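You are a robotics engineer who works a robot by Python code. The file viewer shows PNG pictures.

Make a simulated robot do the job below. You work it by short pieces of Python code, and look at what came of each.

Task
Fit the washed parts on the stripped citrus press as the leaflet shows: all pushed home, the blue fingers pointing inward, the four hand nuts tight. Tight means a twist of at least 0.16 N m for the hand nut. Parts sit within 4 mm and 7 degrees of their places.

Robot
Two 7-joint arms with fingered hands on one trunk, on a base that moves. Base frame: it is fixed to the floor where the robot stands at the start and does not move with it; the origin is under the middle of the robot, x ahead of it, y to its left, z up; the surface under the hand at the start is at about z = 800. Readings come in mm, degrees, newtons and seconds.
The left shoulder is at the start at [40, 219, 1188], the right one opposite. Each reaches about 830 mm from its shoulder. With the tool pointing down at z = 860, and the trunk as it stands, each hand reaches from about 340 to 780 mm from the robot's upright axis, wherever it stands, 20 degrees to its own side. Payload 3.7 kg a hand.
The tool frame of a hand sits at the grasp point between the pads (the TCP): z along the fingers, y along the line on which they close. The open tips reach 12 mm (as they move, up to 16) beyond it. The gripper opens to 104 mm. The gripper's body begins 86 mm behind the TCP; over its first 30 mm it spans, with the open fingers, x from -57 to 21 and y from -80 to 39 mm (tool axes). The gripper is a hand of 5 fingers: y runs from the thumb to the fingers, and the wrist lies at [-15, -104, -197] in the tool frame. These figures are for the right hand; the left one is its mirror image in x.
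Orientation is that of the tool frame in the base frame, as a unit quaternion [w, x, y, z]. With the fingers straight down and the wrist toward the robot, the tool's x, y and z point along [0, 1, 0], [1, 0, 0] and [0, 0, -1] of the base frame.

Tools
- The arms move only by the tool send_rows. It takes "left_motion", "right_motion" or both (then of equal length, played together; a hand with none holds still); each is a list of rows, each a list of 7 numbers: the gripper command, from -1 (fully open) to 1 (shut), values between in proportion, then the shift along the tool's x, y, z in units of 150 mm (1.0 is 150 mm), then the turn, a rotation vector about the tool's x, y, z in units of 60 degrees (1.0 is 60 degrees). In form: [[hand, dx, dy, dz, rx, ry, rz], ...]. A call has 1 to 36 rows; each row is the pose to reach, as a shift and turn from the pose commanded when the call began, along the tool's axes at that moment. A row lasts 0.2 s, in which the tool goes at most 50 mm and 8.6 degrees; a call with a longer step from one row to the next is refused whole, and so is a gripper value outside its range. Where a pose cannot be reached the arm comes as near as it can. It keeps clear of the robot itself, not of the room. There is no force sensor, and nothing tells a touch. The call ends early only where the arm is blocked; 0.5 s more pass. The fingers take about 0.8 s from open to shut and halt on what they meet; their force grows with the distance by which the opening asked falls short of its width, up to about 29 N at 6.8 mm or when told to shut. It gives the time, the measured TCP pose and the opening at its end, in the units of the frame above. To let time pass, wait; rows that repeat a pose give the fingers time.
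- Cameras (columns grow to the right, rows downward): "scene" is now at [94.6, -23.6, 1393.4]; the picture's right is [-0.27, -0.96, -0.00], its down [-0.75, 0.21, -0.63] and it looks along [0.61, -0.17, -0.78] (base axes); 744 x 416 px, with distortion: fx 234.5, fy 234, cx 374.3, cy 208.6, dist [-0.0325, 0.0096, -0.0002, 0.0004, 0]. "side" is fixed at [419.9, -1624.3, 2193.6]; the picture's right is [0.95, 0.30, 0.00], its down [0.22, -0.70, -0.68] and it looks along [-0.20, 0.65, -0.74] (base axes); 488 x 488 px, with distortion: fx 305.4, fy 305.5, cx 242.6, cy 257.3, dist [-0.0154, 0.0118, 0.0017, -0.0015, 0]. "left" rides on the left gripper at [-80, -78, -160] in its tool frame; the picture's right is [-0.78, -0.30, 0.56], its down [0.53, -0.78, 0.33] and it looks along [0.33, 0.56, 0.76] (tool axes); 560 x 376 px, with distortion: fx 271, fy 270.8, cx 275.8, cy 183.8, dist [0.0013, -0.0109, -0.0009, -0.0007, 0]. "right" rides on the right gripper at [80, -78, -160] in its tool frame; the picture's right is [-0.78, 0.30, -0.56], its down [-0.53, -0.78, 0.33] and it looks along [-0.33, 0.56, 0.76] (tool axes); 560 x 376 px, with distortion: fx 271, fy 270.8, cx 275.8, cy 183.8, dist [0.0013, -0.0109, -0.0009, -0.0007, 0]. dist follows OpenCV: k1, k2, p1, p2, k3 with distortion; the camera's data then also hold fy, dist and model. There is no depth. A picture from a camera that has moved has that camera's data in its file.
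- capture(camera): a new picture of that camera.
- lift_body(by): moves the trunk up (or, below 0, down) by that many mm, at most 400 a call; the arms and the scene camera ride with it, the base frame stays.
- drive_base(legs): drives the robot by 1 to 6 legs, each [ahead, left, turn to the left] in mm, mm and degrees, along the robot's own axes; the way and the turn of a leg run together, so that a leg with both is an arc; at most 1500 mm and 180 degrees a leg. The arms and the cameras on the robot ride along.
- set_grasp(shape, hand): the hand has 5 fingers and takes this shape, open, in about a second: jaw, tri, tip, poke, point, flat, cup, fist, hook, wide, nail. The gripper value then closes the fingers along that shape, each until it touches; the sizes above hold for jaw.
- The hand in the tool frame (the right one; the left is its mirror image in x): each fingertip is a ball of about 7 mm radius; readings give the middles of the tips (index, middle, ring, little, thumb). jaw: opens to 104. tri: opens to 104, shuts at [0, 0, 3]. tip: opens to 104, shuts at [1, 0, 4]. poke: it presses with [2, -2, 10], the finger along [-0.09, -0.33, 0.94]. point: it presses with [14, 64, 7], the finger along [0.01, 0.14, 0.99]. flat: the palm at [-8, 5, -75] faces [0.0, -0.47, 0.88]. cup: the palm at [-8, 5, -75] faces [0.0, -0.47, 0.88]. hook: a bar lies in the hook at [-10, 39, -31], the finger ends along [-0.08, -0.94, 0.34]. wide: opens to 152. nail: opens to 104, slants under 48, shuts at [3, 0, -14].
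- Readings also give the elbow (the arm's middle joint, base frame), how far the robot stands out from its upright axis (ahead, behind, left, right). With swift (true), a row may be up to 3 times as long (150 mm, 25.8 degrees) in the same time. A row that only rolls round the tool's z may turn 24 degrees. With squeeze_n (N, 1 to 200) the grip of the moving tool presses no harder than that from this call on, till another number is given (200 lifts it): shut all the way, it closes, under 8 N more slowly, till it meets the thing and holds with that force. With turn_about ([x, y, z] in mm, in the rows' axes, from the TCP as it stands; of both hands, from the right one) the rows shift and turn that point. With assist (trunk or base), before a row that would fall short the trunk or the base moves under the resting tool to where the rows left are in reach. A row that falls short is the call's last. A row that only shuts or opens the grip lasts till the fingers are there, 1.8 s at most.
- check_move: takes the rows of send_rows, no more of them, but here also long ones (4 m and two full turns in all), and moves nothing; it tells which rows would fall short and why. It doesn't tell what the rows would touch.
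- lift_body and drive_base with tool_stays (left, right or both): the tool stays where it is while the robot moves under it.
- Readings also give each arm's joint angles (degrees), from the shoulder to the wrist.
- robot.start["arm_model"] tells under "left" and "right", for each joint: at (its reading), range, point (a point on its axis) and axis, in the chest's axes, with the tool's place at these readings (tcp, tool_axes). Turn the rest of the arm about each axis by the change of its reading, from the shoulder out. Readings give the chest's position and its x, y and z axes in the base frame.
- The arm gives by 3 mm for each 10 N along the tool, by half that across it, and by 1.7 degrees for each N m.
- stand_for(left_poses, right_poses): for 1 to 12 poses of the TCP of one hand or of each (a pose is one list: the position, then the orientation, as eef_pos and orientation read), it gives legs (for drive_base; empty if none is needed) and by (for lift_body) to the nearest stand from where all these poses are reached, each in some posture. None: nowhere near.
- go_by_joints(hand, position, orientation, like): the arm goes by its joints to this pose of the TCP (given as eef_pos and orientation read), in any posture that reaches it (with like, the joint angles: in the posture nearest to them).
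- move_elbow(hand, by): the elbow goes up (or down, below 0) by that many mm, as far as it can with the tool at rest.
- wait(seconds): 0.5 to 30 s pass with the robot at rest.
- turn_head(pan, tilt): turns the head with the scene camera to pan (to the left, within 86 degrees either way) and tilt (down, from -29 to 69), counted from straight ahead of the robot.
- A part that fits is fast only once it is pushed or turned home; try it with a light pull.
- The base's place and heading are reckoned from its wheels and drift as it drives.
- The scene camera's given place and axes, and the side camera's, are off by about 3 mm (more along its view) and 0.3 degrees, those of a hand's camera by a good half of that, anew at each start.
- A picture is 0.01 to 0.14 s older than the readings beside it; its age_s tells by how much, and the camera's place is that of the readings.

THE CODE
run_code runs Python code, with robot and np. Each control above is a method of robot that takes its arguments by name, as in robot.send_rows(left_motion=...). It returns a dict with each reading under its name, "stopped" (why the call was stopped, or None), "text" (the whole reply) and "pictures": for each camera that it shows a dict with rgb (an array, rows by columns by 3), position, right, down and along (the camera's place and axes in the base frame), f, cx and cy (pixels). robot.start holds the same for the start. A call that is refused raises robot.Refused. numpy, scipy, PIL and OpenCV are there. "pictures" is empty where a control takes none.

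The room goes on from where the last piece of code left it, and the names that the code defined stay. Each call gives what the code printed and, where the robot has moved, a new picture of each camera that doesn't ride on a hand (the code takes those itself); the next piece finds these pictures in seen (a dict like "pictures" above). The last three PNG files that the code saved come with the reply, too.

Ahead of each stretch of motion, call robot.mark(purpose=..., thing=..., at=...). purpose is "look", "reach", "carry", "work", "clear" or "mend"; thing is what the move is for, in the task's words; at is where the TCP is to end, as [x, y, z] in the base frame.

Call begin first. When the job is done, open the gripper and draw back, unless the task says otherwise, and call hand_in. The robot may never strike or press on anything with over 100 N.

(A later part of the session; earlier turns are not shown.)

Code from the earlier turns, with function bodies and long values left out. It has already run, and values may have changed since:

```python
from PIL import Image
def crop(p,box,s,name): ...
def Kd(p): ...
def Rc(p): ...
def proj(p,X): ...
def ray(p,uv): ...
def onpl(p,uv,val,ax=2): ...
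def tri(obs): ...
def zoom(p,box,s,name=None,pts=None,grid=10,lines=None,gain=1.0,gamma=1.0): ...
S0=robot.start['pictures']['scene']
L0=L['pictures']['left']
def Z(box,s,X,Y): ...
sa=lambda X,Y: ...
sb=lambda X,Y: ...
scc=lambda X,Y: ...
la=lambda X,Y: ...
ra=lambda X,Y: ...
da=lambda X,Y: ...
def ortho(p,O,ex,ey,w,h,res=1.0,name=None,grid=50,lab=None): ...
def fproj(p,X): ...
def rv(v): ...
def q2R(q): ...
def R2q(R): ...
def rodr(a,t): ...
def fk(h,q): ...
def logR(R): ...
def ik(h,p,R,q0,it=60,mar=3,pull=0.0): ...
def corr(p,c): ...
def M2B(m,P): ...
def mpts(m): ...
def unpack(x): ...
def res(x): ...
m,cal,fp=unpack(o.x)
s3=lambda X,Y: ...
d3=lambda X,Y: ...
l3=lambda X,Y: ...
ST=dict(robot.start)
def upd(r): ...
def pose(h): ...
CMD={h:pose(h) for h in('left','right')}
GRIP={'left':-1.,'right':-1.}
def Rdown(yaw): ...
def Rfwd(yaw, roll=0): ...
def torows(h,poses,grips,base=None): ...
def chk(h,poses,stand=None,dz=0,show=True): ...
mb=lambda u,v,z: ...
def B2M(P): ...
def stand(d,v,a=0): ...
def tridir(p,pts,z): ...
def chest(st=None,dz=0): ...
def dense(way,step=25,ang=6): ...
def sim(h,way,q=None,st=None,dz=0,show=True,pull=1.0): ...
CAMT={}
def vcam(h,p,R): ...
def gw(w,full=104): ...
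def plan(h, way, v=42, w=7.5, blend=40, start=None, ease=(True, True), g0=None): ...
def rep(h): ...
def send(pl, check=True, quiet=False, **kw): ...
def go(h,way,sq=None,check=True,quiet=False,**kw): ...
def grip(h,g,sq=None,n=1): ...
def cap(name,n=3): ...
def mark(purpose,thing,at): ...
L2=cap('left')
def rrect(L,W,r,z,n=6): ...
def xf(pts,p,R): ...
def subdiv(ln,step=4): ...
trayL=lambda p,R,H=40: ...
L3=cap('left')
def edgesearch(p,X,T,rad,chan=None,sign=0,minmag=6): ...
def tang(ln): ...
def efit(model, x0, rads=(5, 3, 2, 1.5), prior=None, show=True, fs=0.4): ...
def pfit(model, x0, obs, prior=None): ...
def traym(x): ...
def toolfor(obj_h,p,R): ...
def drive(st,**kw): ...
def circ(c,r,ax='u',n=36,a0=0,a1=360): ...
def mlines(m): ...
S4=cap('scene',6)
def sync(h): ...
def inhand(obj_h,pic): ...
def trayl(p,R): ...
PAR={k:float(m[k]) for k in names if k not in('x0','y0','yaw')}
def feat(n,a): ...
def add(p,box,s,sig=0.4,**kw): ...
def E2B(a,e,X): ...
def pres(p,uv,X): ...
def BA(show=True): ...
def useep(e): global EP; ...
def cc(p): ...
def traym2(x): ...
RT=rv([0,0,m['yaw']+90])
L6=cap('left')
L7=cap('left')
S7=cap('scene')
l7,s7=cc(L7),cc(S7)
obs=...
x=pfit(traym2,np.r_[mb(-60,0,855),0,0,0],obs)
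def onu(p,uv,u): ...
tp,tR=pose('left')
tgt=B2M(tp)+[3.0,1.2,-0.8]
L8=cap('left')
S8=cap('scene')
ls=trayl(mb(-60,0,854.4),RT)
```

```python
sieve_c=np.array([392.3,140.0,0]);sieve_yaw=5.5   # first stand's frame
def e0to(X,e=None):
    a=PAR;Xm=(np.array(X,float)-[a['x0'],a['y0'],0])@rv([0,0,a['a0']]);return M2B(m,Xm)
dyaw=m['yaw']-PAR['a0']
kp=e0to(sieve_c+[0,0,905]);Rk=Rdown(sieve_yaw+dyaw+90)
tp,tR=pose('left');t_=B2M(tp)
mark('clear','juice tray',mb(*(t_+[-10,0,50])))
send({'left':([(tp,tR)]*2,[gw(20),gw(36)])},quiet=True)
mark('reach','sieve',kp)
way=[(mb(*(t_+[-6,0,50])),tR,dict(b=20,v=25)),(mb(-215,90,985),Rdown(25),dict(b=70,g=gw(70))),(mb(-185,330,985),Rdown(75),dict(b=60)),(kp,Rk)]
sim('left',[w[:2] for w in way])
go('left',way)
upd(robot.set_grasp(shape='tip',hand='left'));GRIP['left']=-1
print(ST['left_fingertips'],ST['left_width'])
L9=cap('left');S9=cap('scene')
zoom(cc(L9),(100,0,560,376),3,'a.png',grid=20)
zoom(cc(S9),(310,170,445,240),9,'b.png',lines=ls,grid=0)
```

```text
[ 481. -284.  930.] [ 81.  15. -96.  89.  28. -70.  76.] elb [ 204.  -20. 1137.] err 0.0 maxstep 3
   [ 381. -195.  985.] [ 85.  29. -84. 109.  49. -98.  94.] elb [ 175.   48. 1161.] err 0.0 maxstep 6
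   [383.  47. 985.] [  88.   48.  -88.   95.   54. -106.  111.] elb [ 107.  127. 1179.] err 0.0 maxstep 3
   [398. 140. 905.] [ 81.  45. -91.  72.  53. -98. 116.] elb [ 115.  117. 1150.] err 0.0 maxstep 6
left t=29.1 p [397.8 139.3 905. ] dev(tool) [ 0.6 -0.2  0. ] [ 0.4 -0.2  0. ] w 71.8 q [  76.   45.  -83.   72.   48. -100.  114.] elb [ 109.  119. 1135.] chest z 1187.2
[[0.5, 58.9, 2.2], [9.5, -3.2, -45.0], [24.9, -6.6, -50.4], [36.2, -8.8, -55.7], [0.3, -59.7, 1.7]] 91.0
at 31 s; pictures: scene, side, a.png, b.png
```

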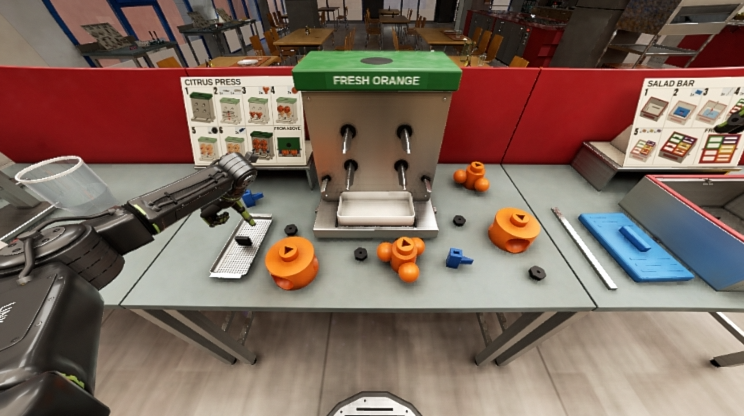

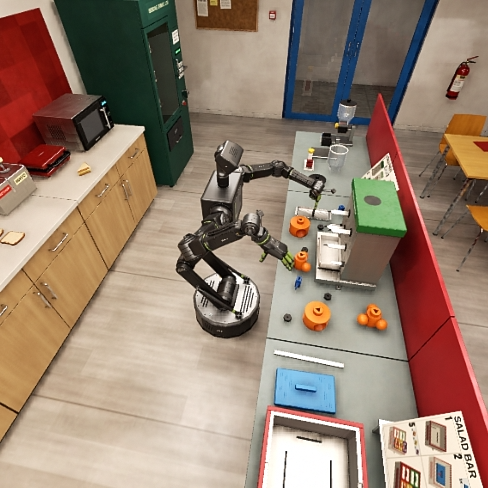

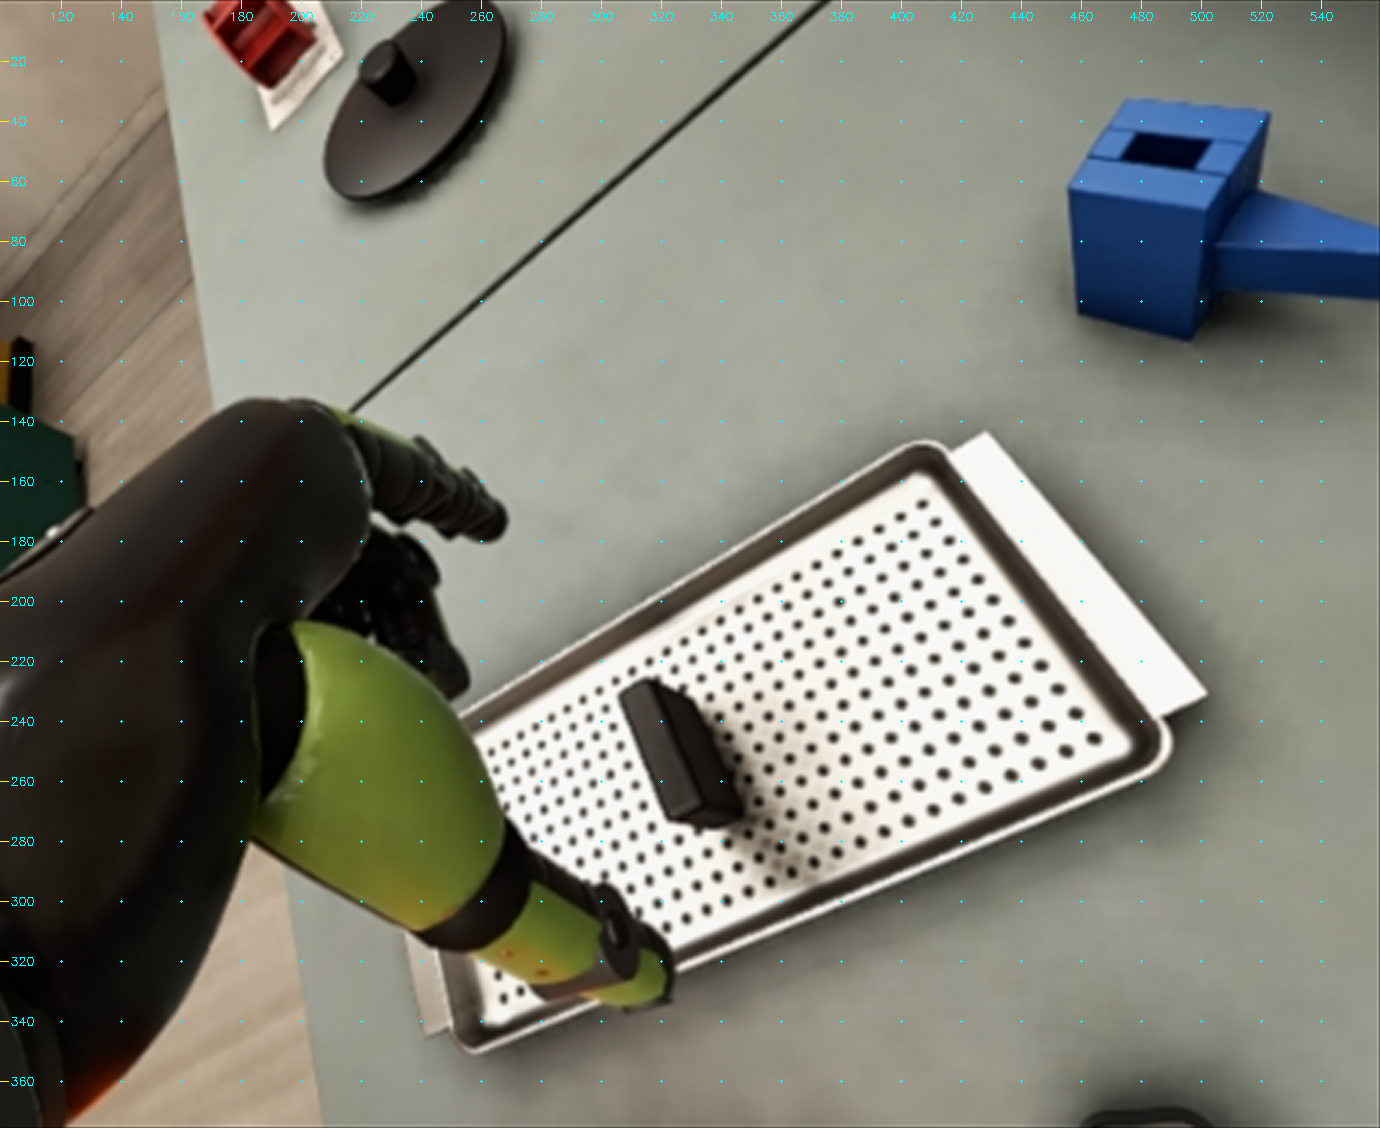

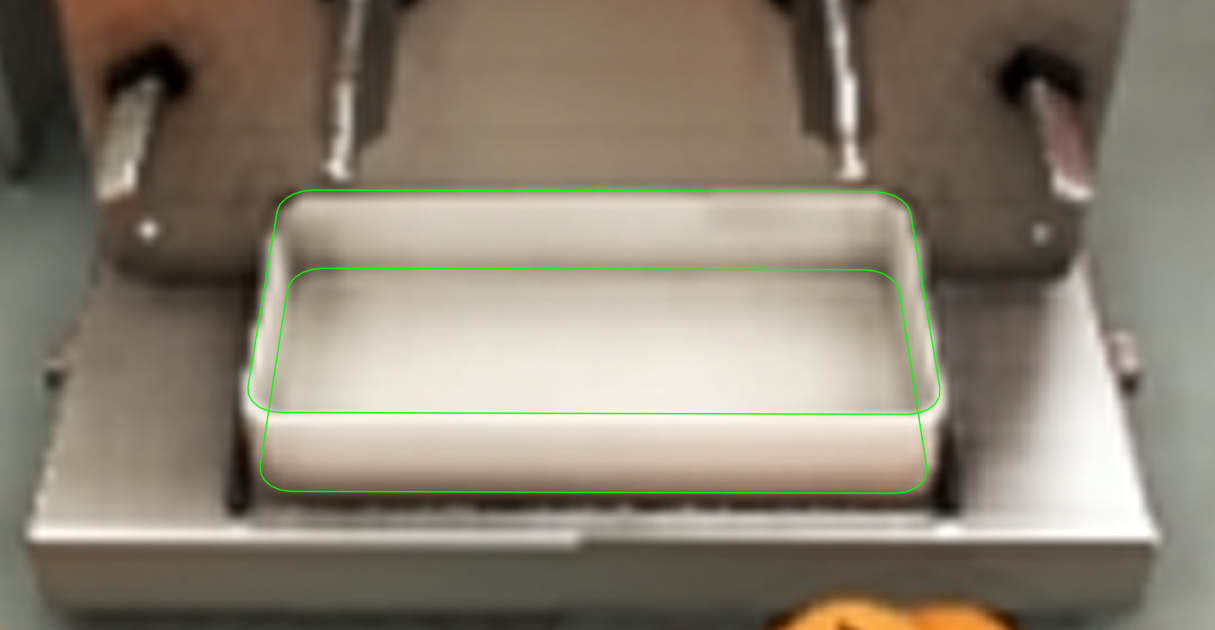

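```python
L9['ep']=1;S9['ep']=1
def inM(p):
    # camera expressed in the press frame
    q=cc(p);e=p['ep'];T=rv([0,0,-PAR['a%d'%e]])
    q['position']=T@(q['position']-[PAR['x%d'%e],PAR['y%d'%e],0])
    for k in('right','down','along'): q[k]=T@q[k]
    return q
def sievel(d,p,R):
    Ls,W,r,tl,tw,kl,kw,kz=d
    out=[rrect(Ls,W,r,0)]+[[[sx*tl/2,sy*tw/2,0]] for sx,sy in((1,1),(1,-1),(-1,-1),(-1,1))]+[[[sx*kw/2,sy*kl/2,kz]] for sx,sy in((1,1),(1,-1),(-1,-1),(-1,1))]
    return [xf(l,p,R) for l in out]
sm=lambda x:sievel(x[:8],x[8:11],rv([0,0,x[11]]))
l9,l0,l2,l3_,s0=inM(L9),inM(L0),inM(L2),inM(L3),inM(S0)
z9=lambda *q:Z((100,0),3,*q)
obs=[(l9,z9(*q),0) for q in[(500,688),(700,568),(880,457),(925,439),(1172,740),(1140,780),(900,878),(700,960),(520,1035),(470,1052)]]
obs+=[(l9,z9(988,431),1),(l9,z9(1208,692),2),(l9,z9(428,1036),3),(l9,z9(648,678),5),(l9,z9(701,807),6),(l9,z9(670,821),7),(l9,z9(619,690),8)]
z0=lambda *q:Z((215,200),5,*q)
obs+=[(l0,z0(363,294),1),(l0,z0(502,198),2),(l0,z0(789,740),3),(l0,z0(599,835),4),(l0,z0(488,496),5),(l0,z0(567,450),6)]+[(l0,z0(*q),0) for q in[(600,340),(740,600),(400,410),(545,760)]]
z3=lambda *q:Z((175,230),8,*q)
obs+=[(s0,z3(715,90),1),(s0,z3(959,20),2),(s0,z3(1086,699),3),(s0,z3(776,815),4)]
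obs+=[(l3_,Z((150,60),4,950,102),4)]
z2=lambda *q:Z((160,0),3,*q)
obs+=[(l2,z2(191,110),6),(l2,z2(213,100),7),(l2,z2(226,170),8),(l2,z2(203,181),5)]
x=pfit(sm,np.r_[228,108,8,252,88,42,12,22,B2M(e0to(sieve_c+[0,0,817])),-1.5],obs);print(x)
SV=x[:8];sv_p=x[8:11];sv_a=x[11]
ls=sm(x);zoom(l9,(220,120,520,370),4,'a.png',grid=0,lines=[subdiv(ls[0])],pts=np.vstack(ls[1:]))
print(np.array(ST['left_fingertips']))
```

```text
res [ 0.3 -0.   0.5  0.  -0.   0.4 -0.1 -0.5 -0.5 -0.  -0.   0.   0.3  0.5 -0.2 -0.  -0.1 -0.8  0.7 -0.2  1.1  0.   0.7  0.2  0.5 -0.1 -0.4  0.8 -1.6  0.1  0.
 -0.8 -1.   0.4 -1.7  0.5  0.5  0.7 -1.  -0.3 -1.2  0.6 -0.8  0.4 -0.6  0.4 -0.8  0.   0.5 -0.1  0.1  1.5 -0.8 -1.   0.5 -3.2  1.2 -0.8]
[ 228.   110.     9.8  250.2   88.3   42.5   10.    20.9 -161.2  421.1  819.    -2.1]
[[  0.5  58.9   2.2]
 [  9.5  -3.2 -45. ]
 [ 24.9  -6.6 -50.4]
 [ 36.2  -8.8 -55.7]
 [  0.3 -59.7   1.7]]
at 31 s; pictures: a.png
```

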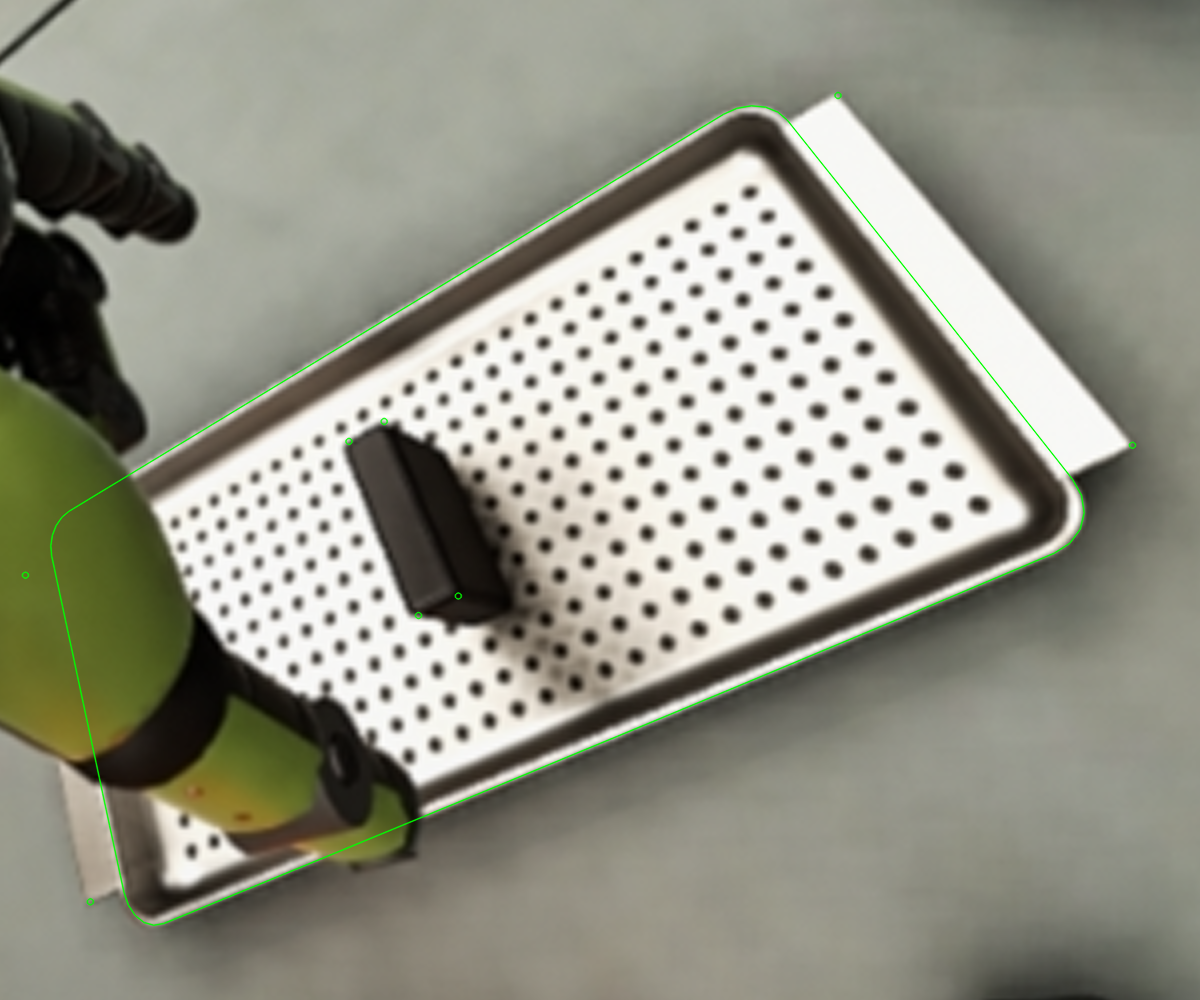

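```python
sync('left')
Rk=Rdown(m['yaw']+sv_a+90)@rv([-6,0,0])@rv([0,9,0])
kp=mb(sv_p[0],sv_p[1],829.5)-Rk@[0.6,0,3]
mark('reach','sieve',kp)
go('left',[(kp+[0,0,25],Rk,dict(g=gw(66),b=12)),(kp,Rk,dict(v=15))],v=30)
print(ST['left_fingertips'])
L10=cap('left')
grip('left',1,sq=20)
L11=cap('left')
Image.fromarray(np.hstack([zoom(L10,(200,130,400,330),3,grid=0),zoom(L11,(200,130,400,330),3,grid=0)])).save('a.png')
```

```text
left t=32.6 p [397.1 141.1 831.9] dev(tool) [-0.4  0.8  0.5] [-0.3 -0.2 -0.2] w 61.5 q [ 72.  34. -90.  55.  46. -97. 110.] elb [ 147.   71. 1102.] chest z 1187.4
[[-0.1, 38.2, 3.6], [8.7, -2.8, -46.8], [25.2, -7.4, -54.7], [36.1, -9.0, -61.4], [0.1, -38.8, 2.9]]
left t=34.3 p [397.  141.2 832. ] dev(tool) [-0.3  0.9  0.4] [-0.2 -0.2 -0.2] w 37.9 q [ 72.  34. -90.  55.  46. -97. 110.] elb [ 143.   70. 1103.] chest z 1187.4
  tips [[-0.4, 25.0, 4.5], [10.1, -3.5, -53.0], [25.2, -7.2, -61.3], [34.3, -8.0, -66.1], [0.1, -27.4, 3.1]]
at 34 s; pictures: scene, side, a.png
```

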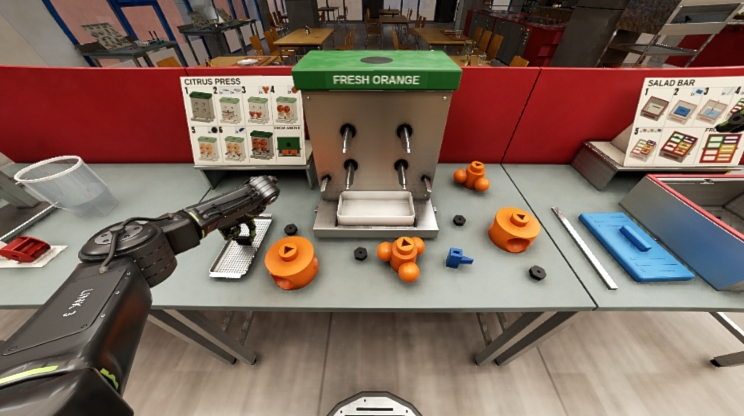

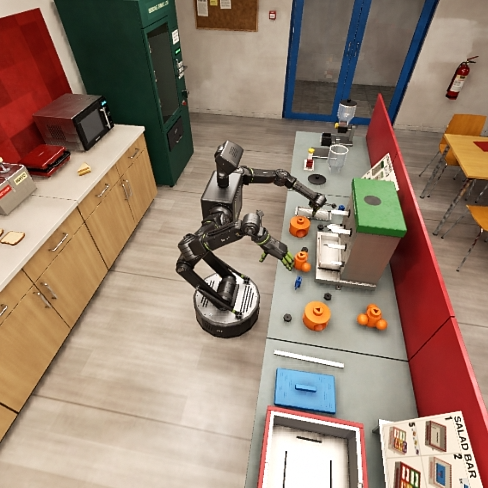

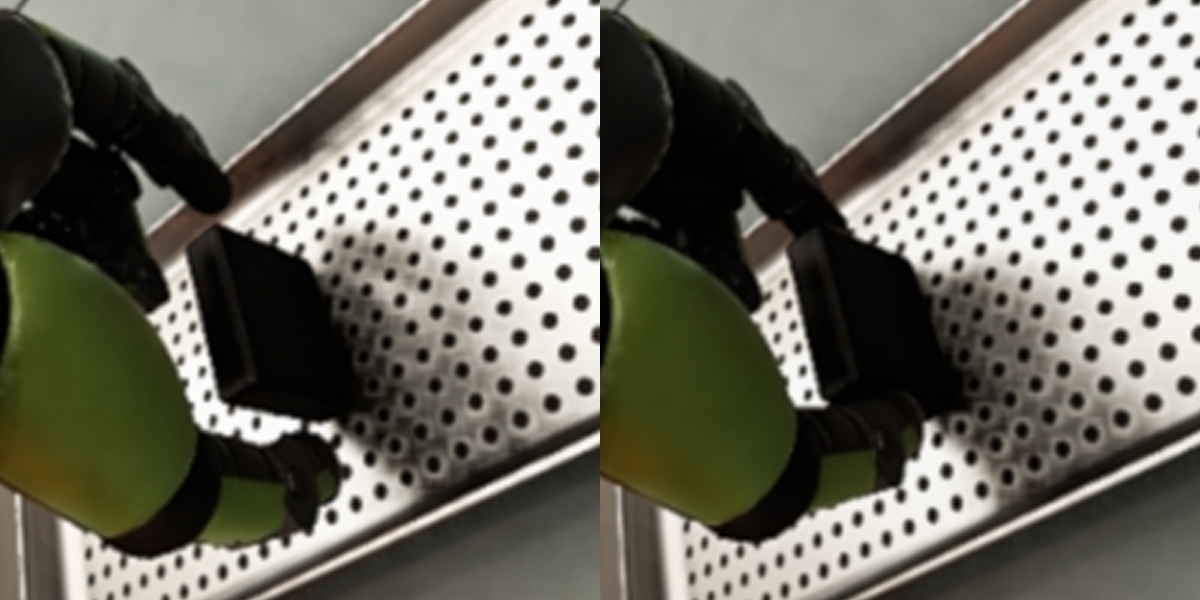

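```python
tp,tR=pose('left');Sv_h=(tR.T@(mb(*sv_p)-tp),tR.T@rv([0,0,m['yaw']+sv_a]))
sR=lambda a:rv([0,0,m['yaw']+a])
way=[toolfor(Sv_h,mb(-165,421,925),sR(sv_a))+(dict(b=45,v=30),),toolfor(Sv_h,mb(-235,190,945),sR(-60))+(dict(b=70),),toolfor(Sv_h,mb(-205,0,935),sR(-90))+(dict(b=45),),toolfor(Sv_h,mb(-95,0,924),sR(-90))+(dict(v=30),)]
sim('left',[w[:2] for w in way])
mark('carry','sieve',toolfor(Sv_h,mb(-62,0,896),sR(-90))[0])
go('left',way,v=38,w=7)
L12=cap('left');S12=cap('scene');L12['ep']=S12['ep']=1
ls=sievel(SV,*inhand(Sv_h,L12))
trl=[subdiv(xf(rrect(240,120,12,0),mb(-61,0,894),RT))]
zoom(cc(L12),(100,0,560,376),3,'a.png',grid=20,lines=[subdiv(ls[0])]+trl,pts=np.vstack(ls[1:]))
zoom(cc(S12),(310,170,445,240),9,'b.png',lines=[subdiv(ls[0])]+trl,pts=np.vstack(ls[1:]))
```

```text
[393. 141. 938.] [  83.   39.  -89.   65.   49. -109.  107.] elb [ 138.   96. 1154.] err 0.0 maxstep 3
   [351. -98. 958.] [  89.   36.  -97.  114.   47. -104.  104.] elb [ 150.   84. 1179.] err 0.0 maxstep 8
   [ 402. -284.  948.] [ 89.  12. -99.  99.  44. -88.  89.] elb [ 211.  -33. 1181.] err 0.0 maxstep 3
   [ 512. -271.  937.] [ 87.   6. -98.  70.  45. -73.  73.] elb [ 218.  -68. 1167.] err 0.0 maxstep 7
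left t=39.0 p [ 512.6 -272.3  934.7] dev(tool) [-1.6  0.7  2.2] [0.1 0.3 0.1] w 36.7 q [ 83.   7. -92.  71.  40. -76.  70.] elb [ 212.  -67. 1147.] chest z 1188.8
at 39 s; pictures: scene, side, a.png, b.png
```

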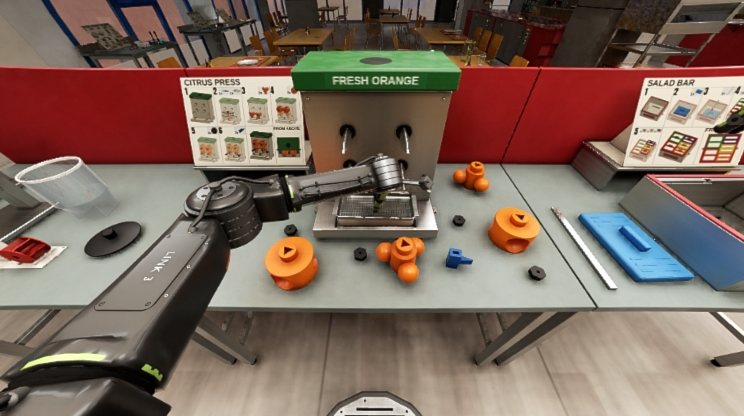

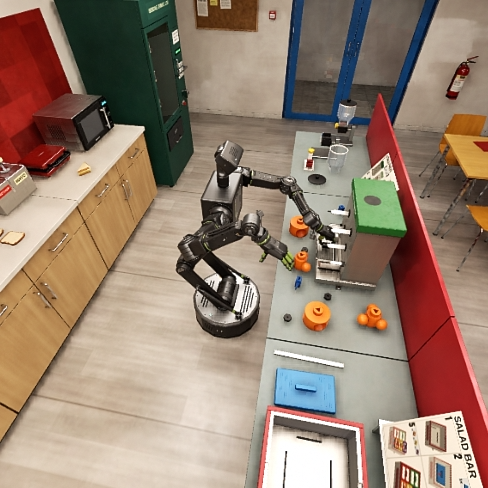

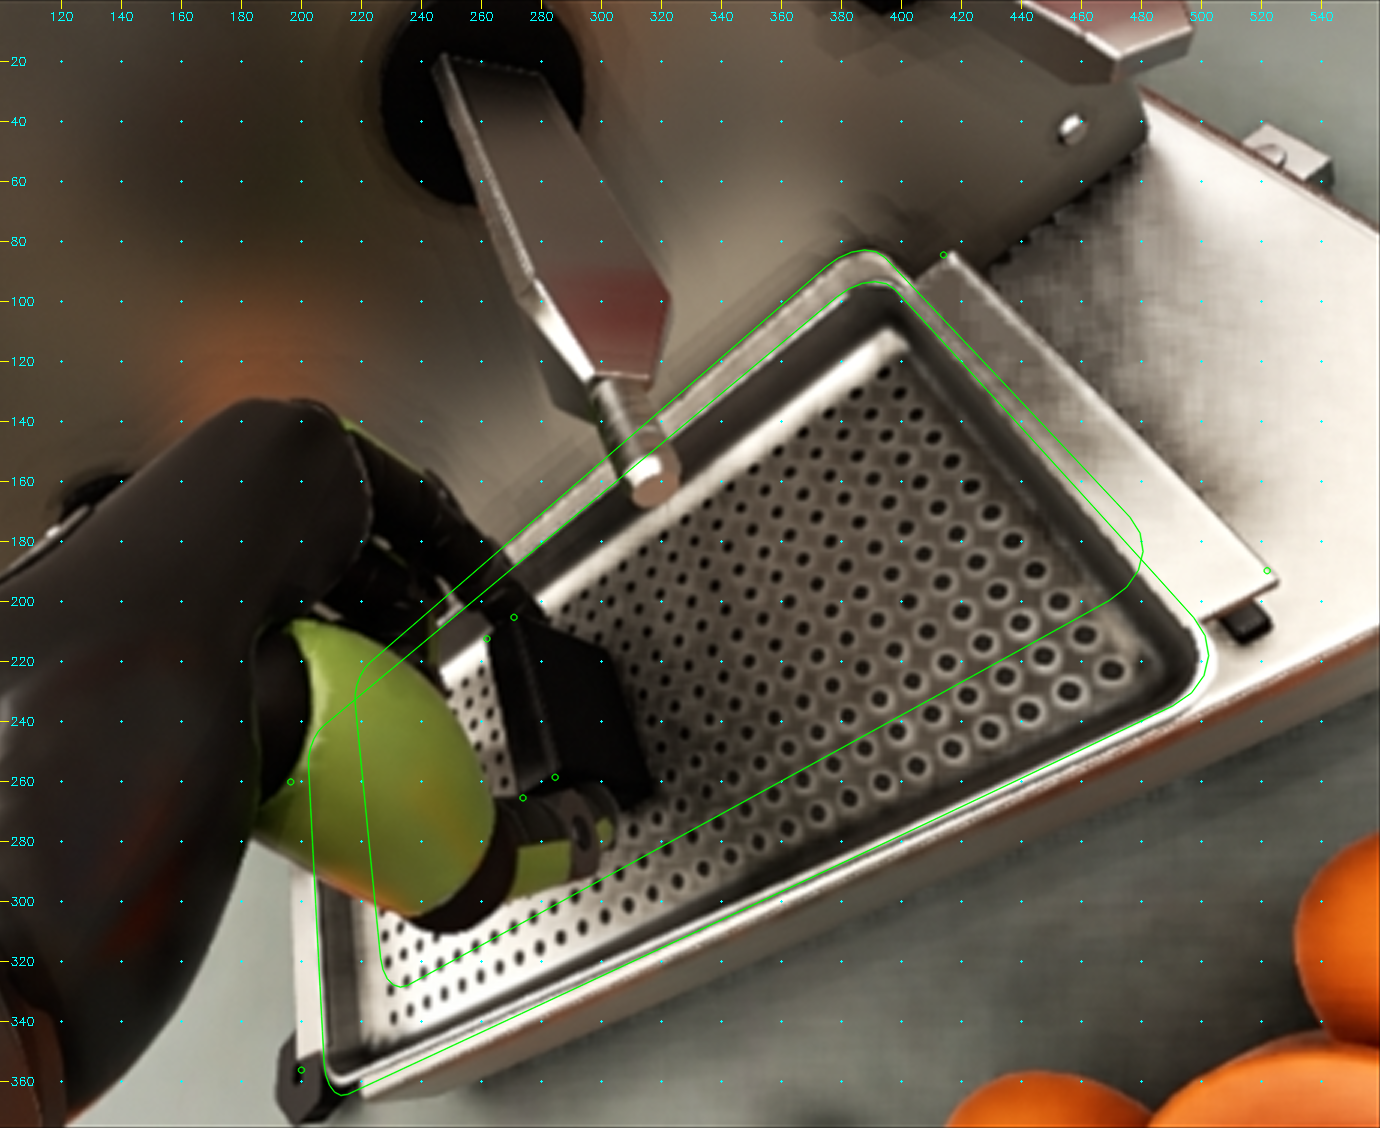

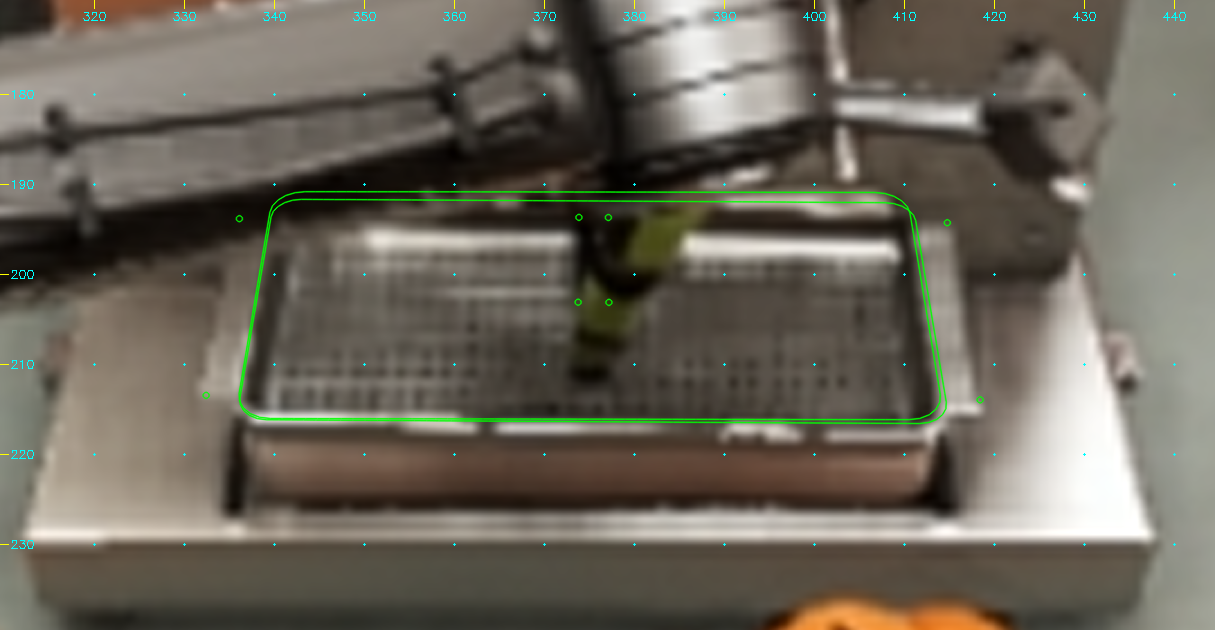

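```python
zoom(L12,(330,60,550,260),6,'a.png',grid=20)
zoom(L12,(180,270,330,376),8,'b.png',grid=20)
zoom(L12,(215,0,345,180),7,'c.png',grid=20,gamma=0.6)
```

```text
at 39 s; pictures: a.png, b.png, c.png
```

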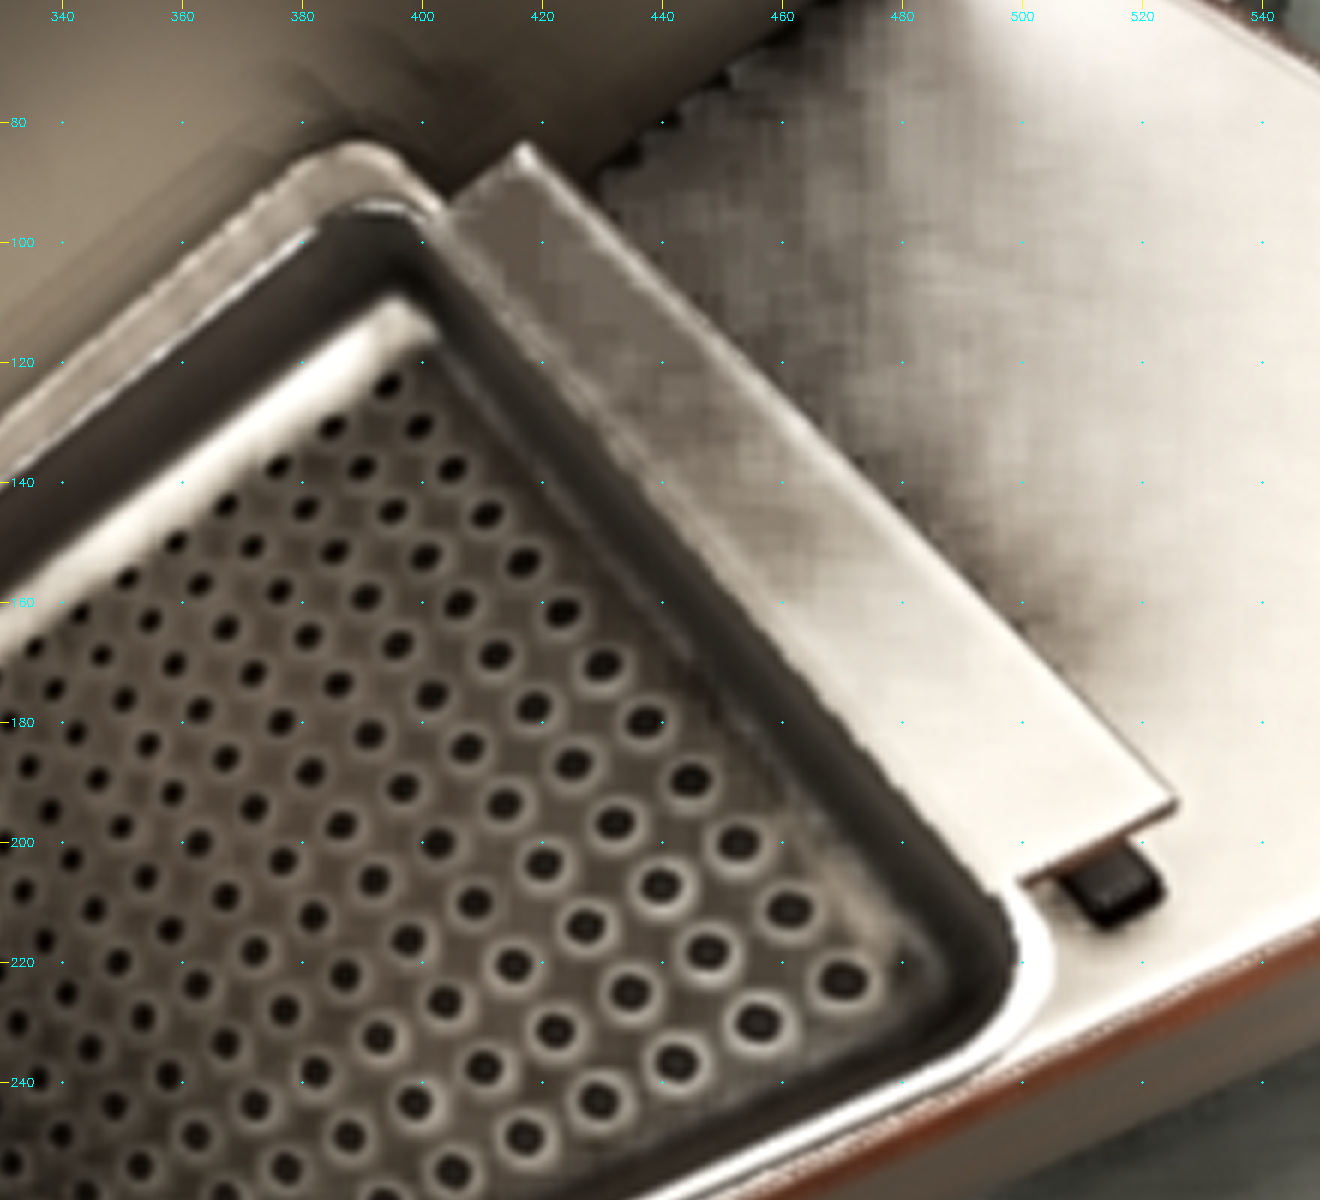

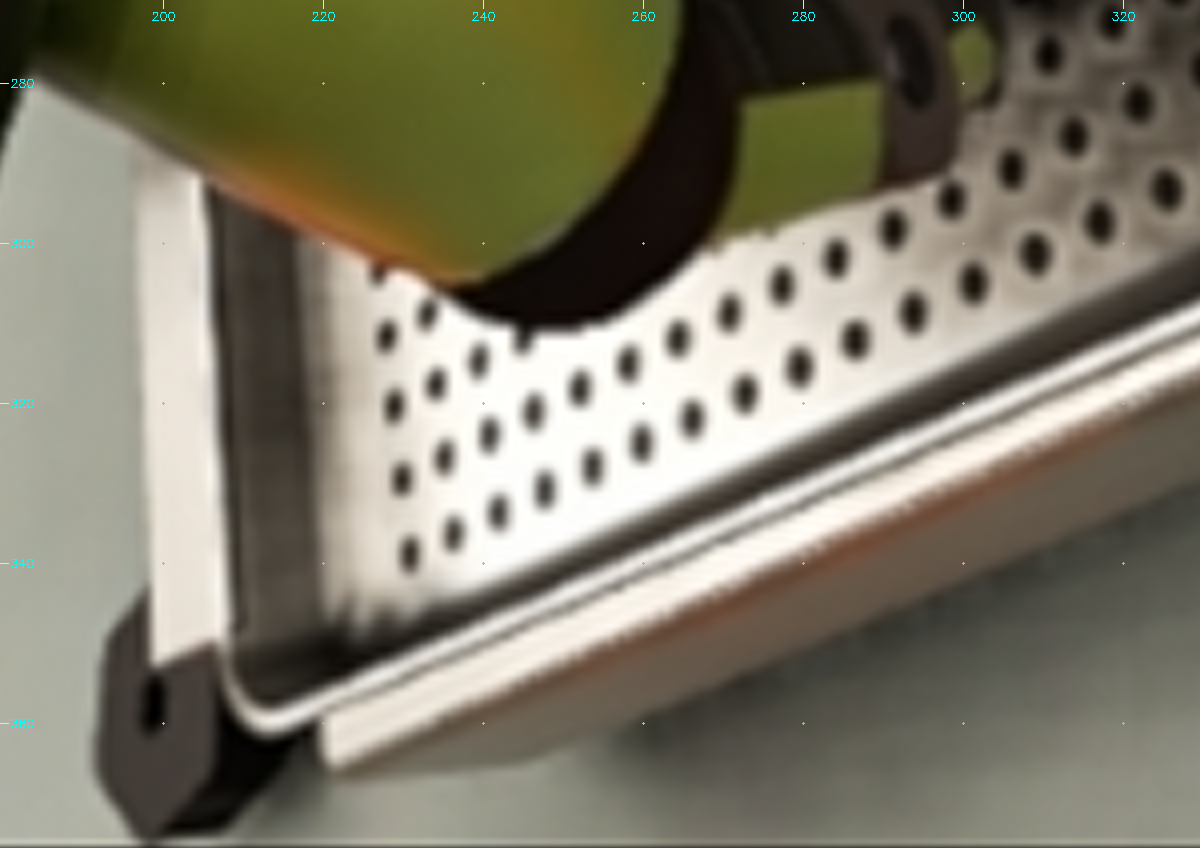

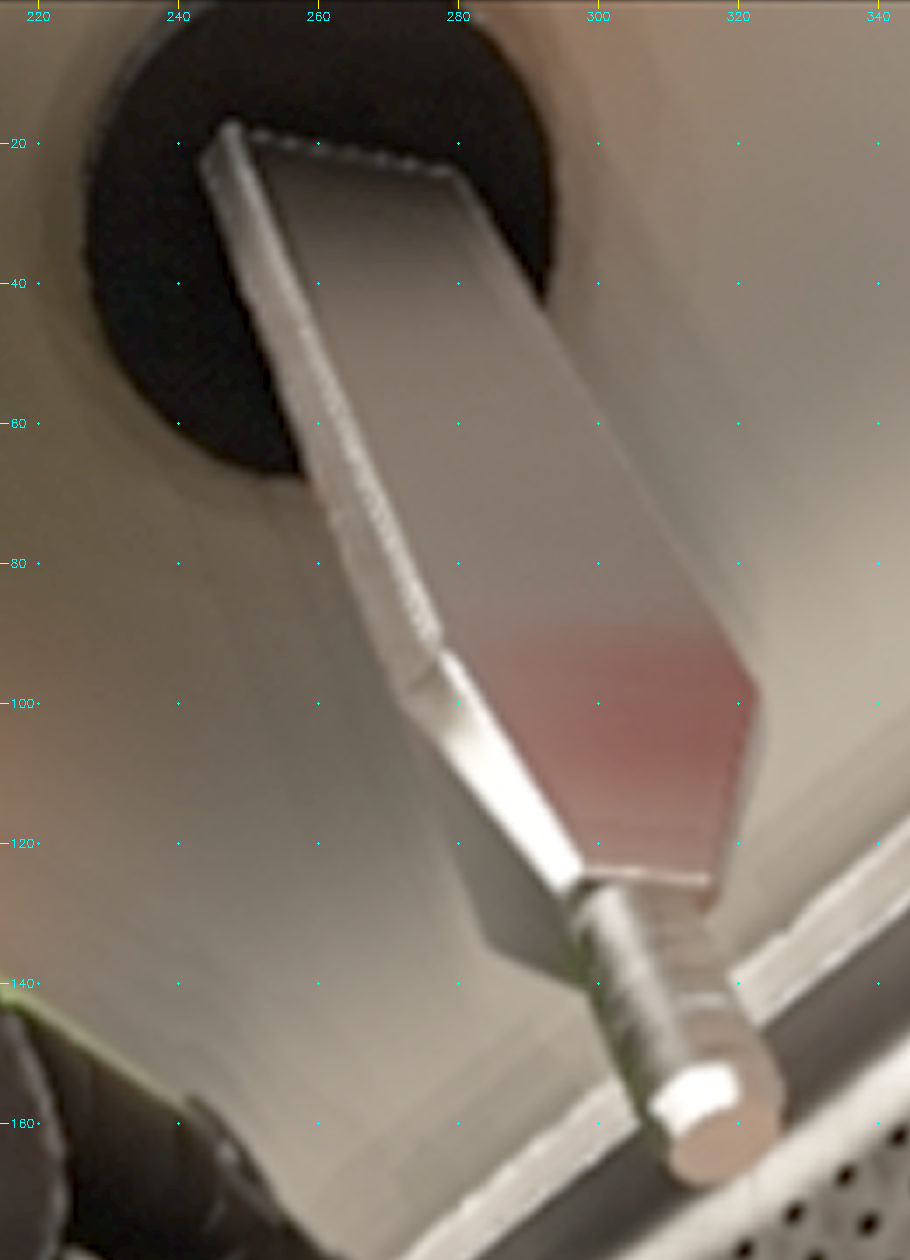

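```python
def sm2(x):
    out=[]
    for p,R in((x[11:14],rv([0,0,x[14]])),(x[15:18],rv(x[18:21])@rv([0,0,-90]))):
        out+=sievel(x[:8],p,R)+[xf([[sx*x[8],sy*x[9],x[10]]],p,R) for sx,sy in((1,1),(1,-1),(-1,-1))]
    out.append(xf(rrect(x[25],x[26],12,0),x[21:24],rv([0,0,90+x[24]])))
    return out
l12,s12,s9,l7=inM(L12),inM(S12),inM(S9),inM(L7)
za=lambda *q:Z((330,60),6,*q);zb=lambda *q:Z((180,270),8,*q);zs=lambda *q:Z((310,170),9,*q)
o2=obs+[(l9,z9(923,503),9),(l9,z9(1094,738),10),(l9,z9(504,998),11)]
o2+=[(l12,za(388,385),21),(l12,za(843,982),22),(l12,zb(410,555),23),(l12,za(524,143),13),(l12,za(1180,800),14),(l12,zb(153,667),15)]*2
o2+=[(l12,za(*q),12) for q in[(20,461),(200,314),(380,199),(1056,965),(1010,1040),(750,1168)]]+[(l12,zb(*q),12) for q in[(1100,362),(600,585),(275,735)]]
o2+=[(s12,zs(948,225),13),(s12,zs(984,412),14)]
o2+=[(l12,za(*q),24) for q in[(10,405),(200,246),(310,158),(365,139),(420,178)]]
o2+=[(s9,zs(*q),24) for q in[(400,192),(800,193),(400,419),(800,421),(257,300),(246,380),(930,300),(942,380)]]
o2+=[(l7,Z((140,0),3,*q),24) for q in[(300,448),(400,330),(495,217),(530,192),(600,224),(680,266),(724,305),(690,365),(560,505),(420,645),(170,890),(80,985)]]
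x=pfit(sm2,np.r_[SV,100,45,-14,sv_p,sv_a,-95,0,922,0,0,0,-61,0,894,0,240,120],o2);print(x[:11],x[11:15],'\nsieve now',x[15:21],'tray',x[21:])
```

```text
res [ 0.3 -0.1  0.5 -0.  -0.1  0.6  0.  -0.3 -0.3  0.  -0.2 -0.3  0.5  0.8 -0.4  0.3 -0.1 -0.8  0.7 -0.1  1.1  0.1  0.7  0.2  0.4 -0.1 -0.3  0.7 -1.5  0.1 -0.1
 -0.7 -1.   0.4 -1.7  0.5  0.5  0.8 -1.  -0.3 -1.3  0.6 -0.7  0.3 -0.5  0.4 -1.   0.1  0.6 -0.1  0.2  1.5 -0.8 -1.1  0.5 -3.3  1.2 -0.9 -0.2  0.4  0.1  0.3
  0.7 -0.2 -0.1  0.1  0.1 -0.3 -0.2  0.1  0.6 -0.  -0.3  0.1  0.2  0.1 -0.1  0.1  0.1 -0.3 -0.2  0.1  0.6 -0.  -0.3  0.1  0.2  0.1 -0.2  0.1 -0.4  0.3 -0.5
  0.3 -0.3 -0.3  0.5  0.5 -0.1 -0.4 -0.7  0.3 -0.1 -0.4  0.4 -0.2 -0.1  0.1 -0.  -0.2  0.1 -0.2  0.1 -0.  -0.  -0.1 -0.   0.   0.5  0.3 -1.2 -0.5  1.5  1.1
 -0.8  0.3]
[228.6 109.8  10.2 250.2  88.9  42.5  10.   20.6  99.9  41.  -14.8] [-161.2  421.1  819.3   -2.1] 
sieve now [-93.5  -2.3 922.2   0.9  -0.7  -1. ] tray [-62.1  -0.2 893.9  -0.4 240.6 120.7]
at 39 s; pictures: none, as the robot has not moved
```

```python
sync('left');tp,tR=L12['tool']
RM=rv([0,0,m['yaw']])
Sv_h=(tR.T@(mb(*x[15:18])-tp),tR.T@RM@rv(x[18:21])@rv([0,0,-90]))
way=[toolfor(Sv_h,mb(-62.3,-0.2,921),sR(-90.3))+(dict(b=4),),toolfor(Sv_h,mb(-62.1,-0.2,896),sR(-90.3))+(dict(v=7),)]
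go('left',way,v=14)
L13=cap('left');S13=cap('scene');L13['ep']=S13['ep']=1
ls=sievel(SV,mb(-62.1,-0.2,896),sR(-90.3))
trl=[subdiv(xf(rrect(240.6,120.7,12,0),mb(-62.1,-0.2,894),sR(89.6)))]
zoom(cc(L13),(160,40,560,376),3,'a.png',grid=0,lines=[subdiv(ls[0])],pts=np.vstack(ls[1:]))
zoom(cc(S13),(310,170,445,240),9,'b.png',grid=0)
```

```text
left t=40.9 p [ 544.5 -266.2  910.5] dev(tool) [ 0.3  1.  -1.9] [-0.4 -0.3 -0.2] w 36.7 q [ 81.   3. -93.  59.  41. -68.  66.] elb [ 218.  -88. 1138.] chest z 1187.3
at 41 s; pictures: scene, side, a.png, b.png
```

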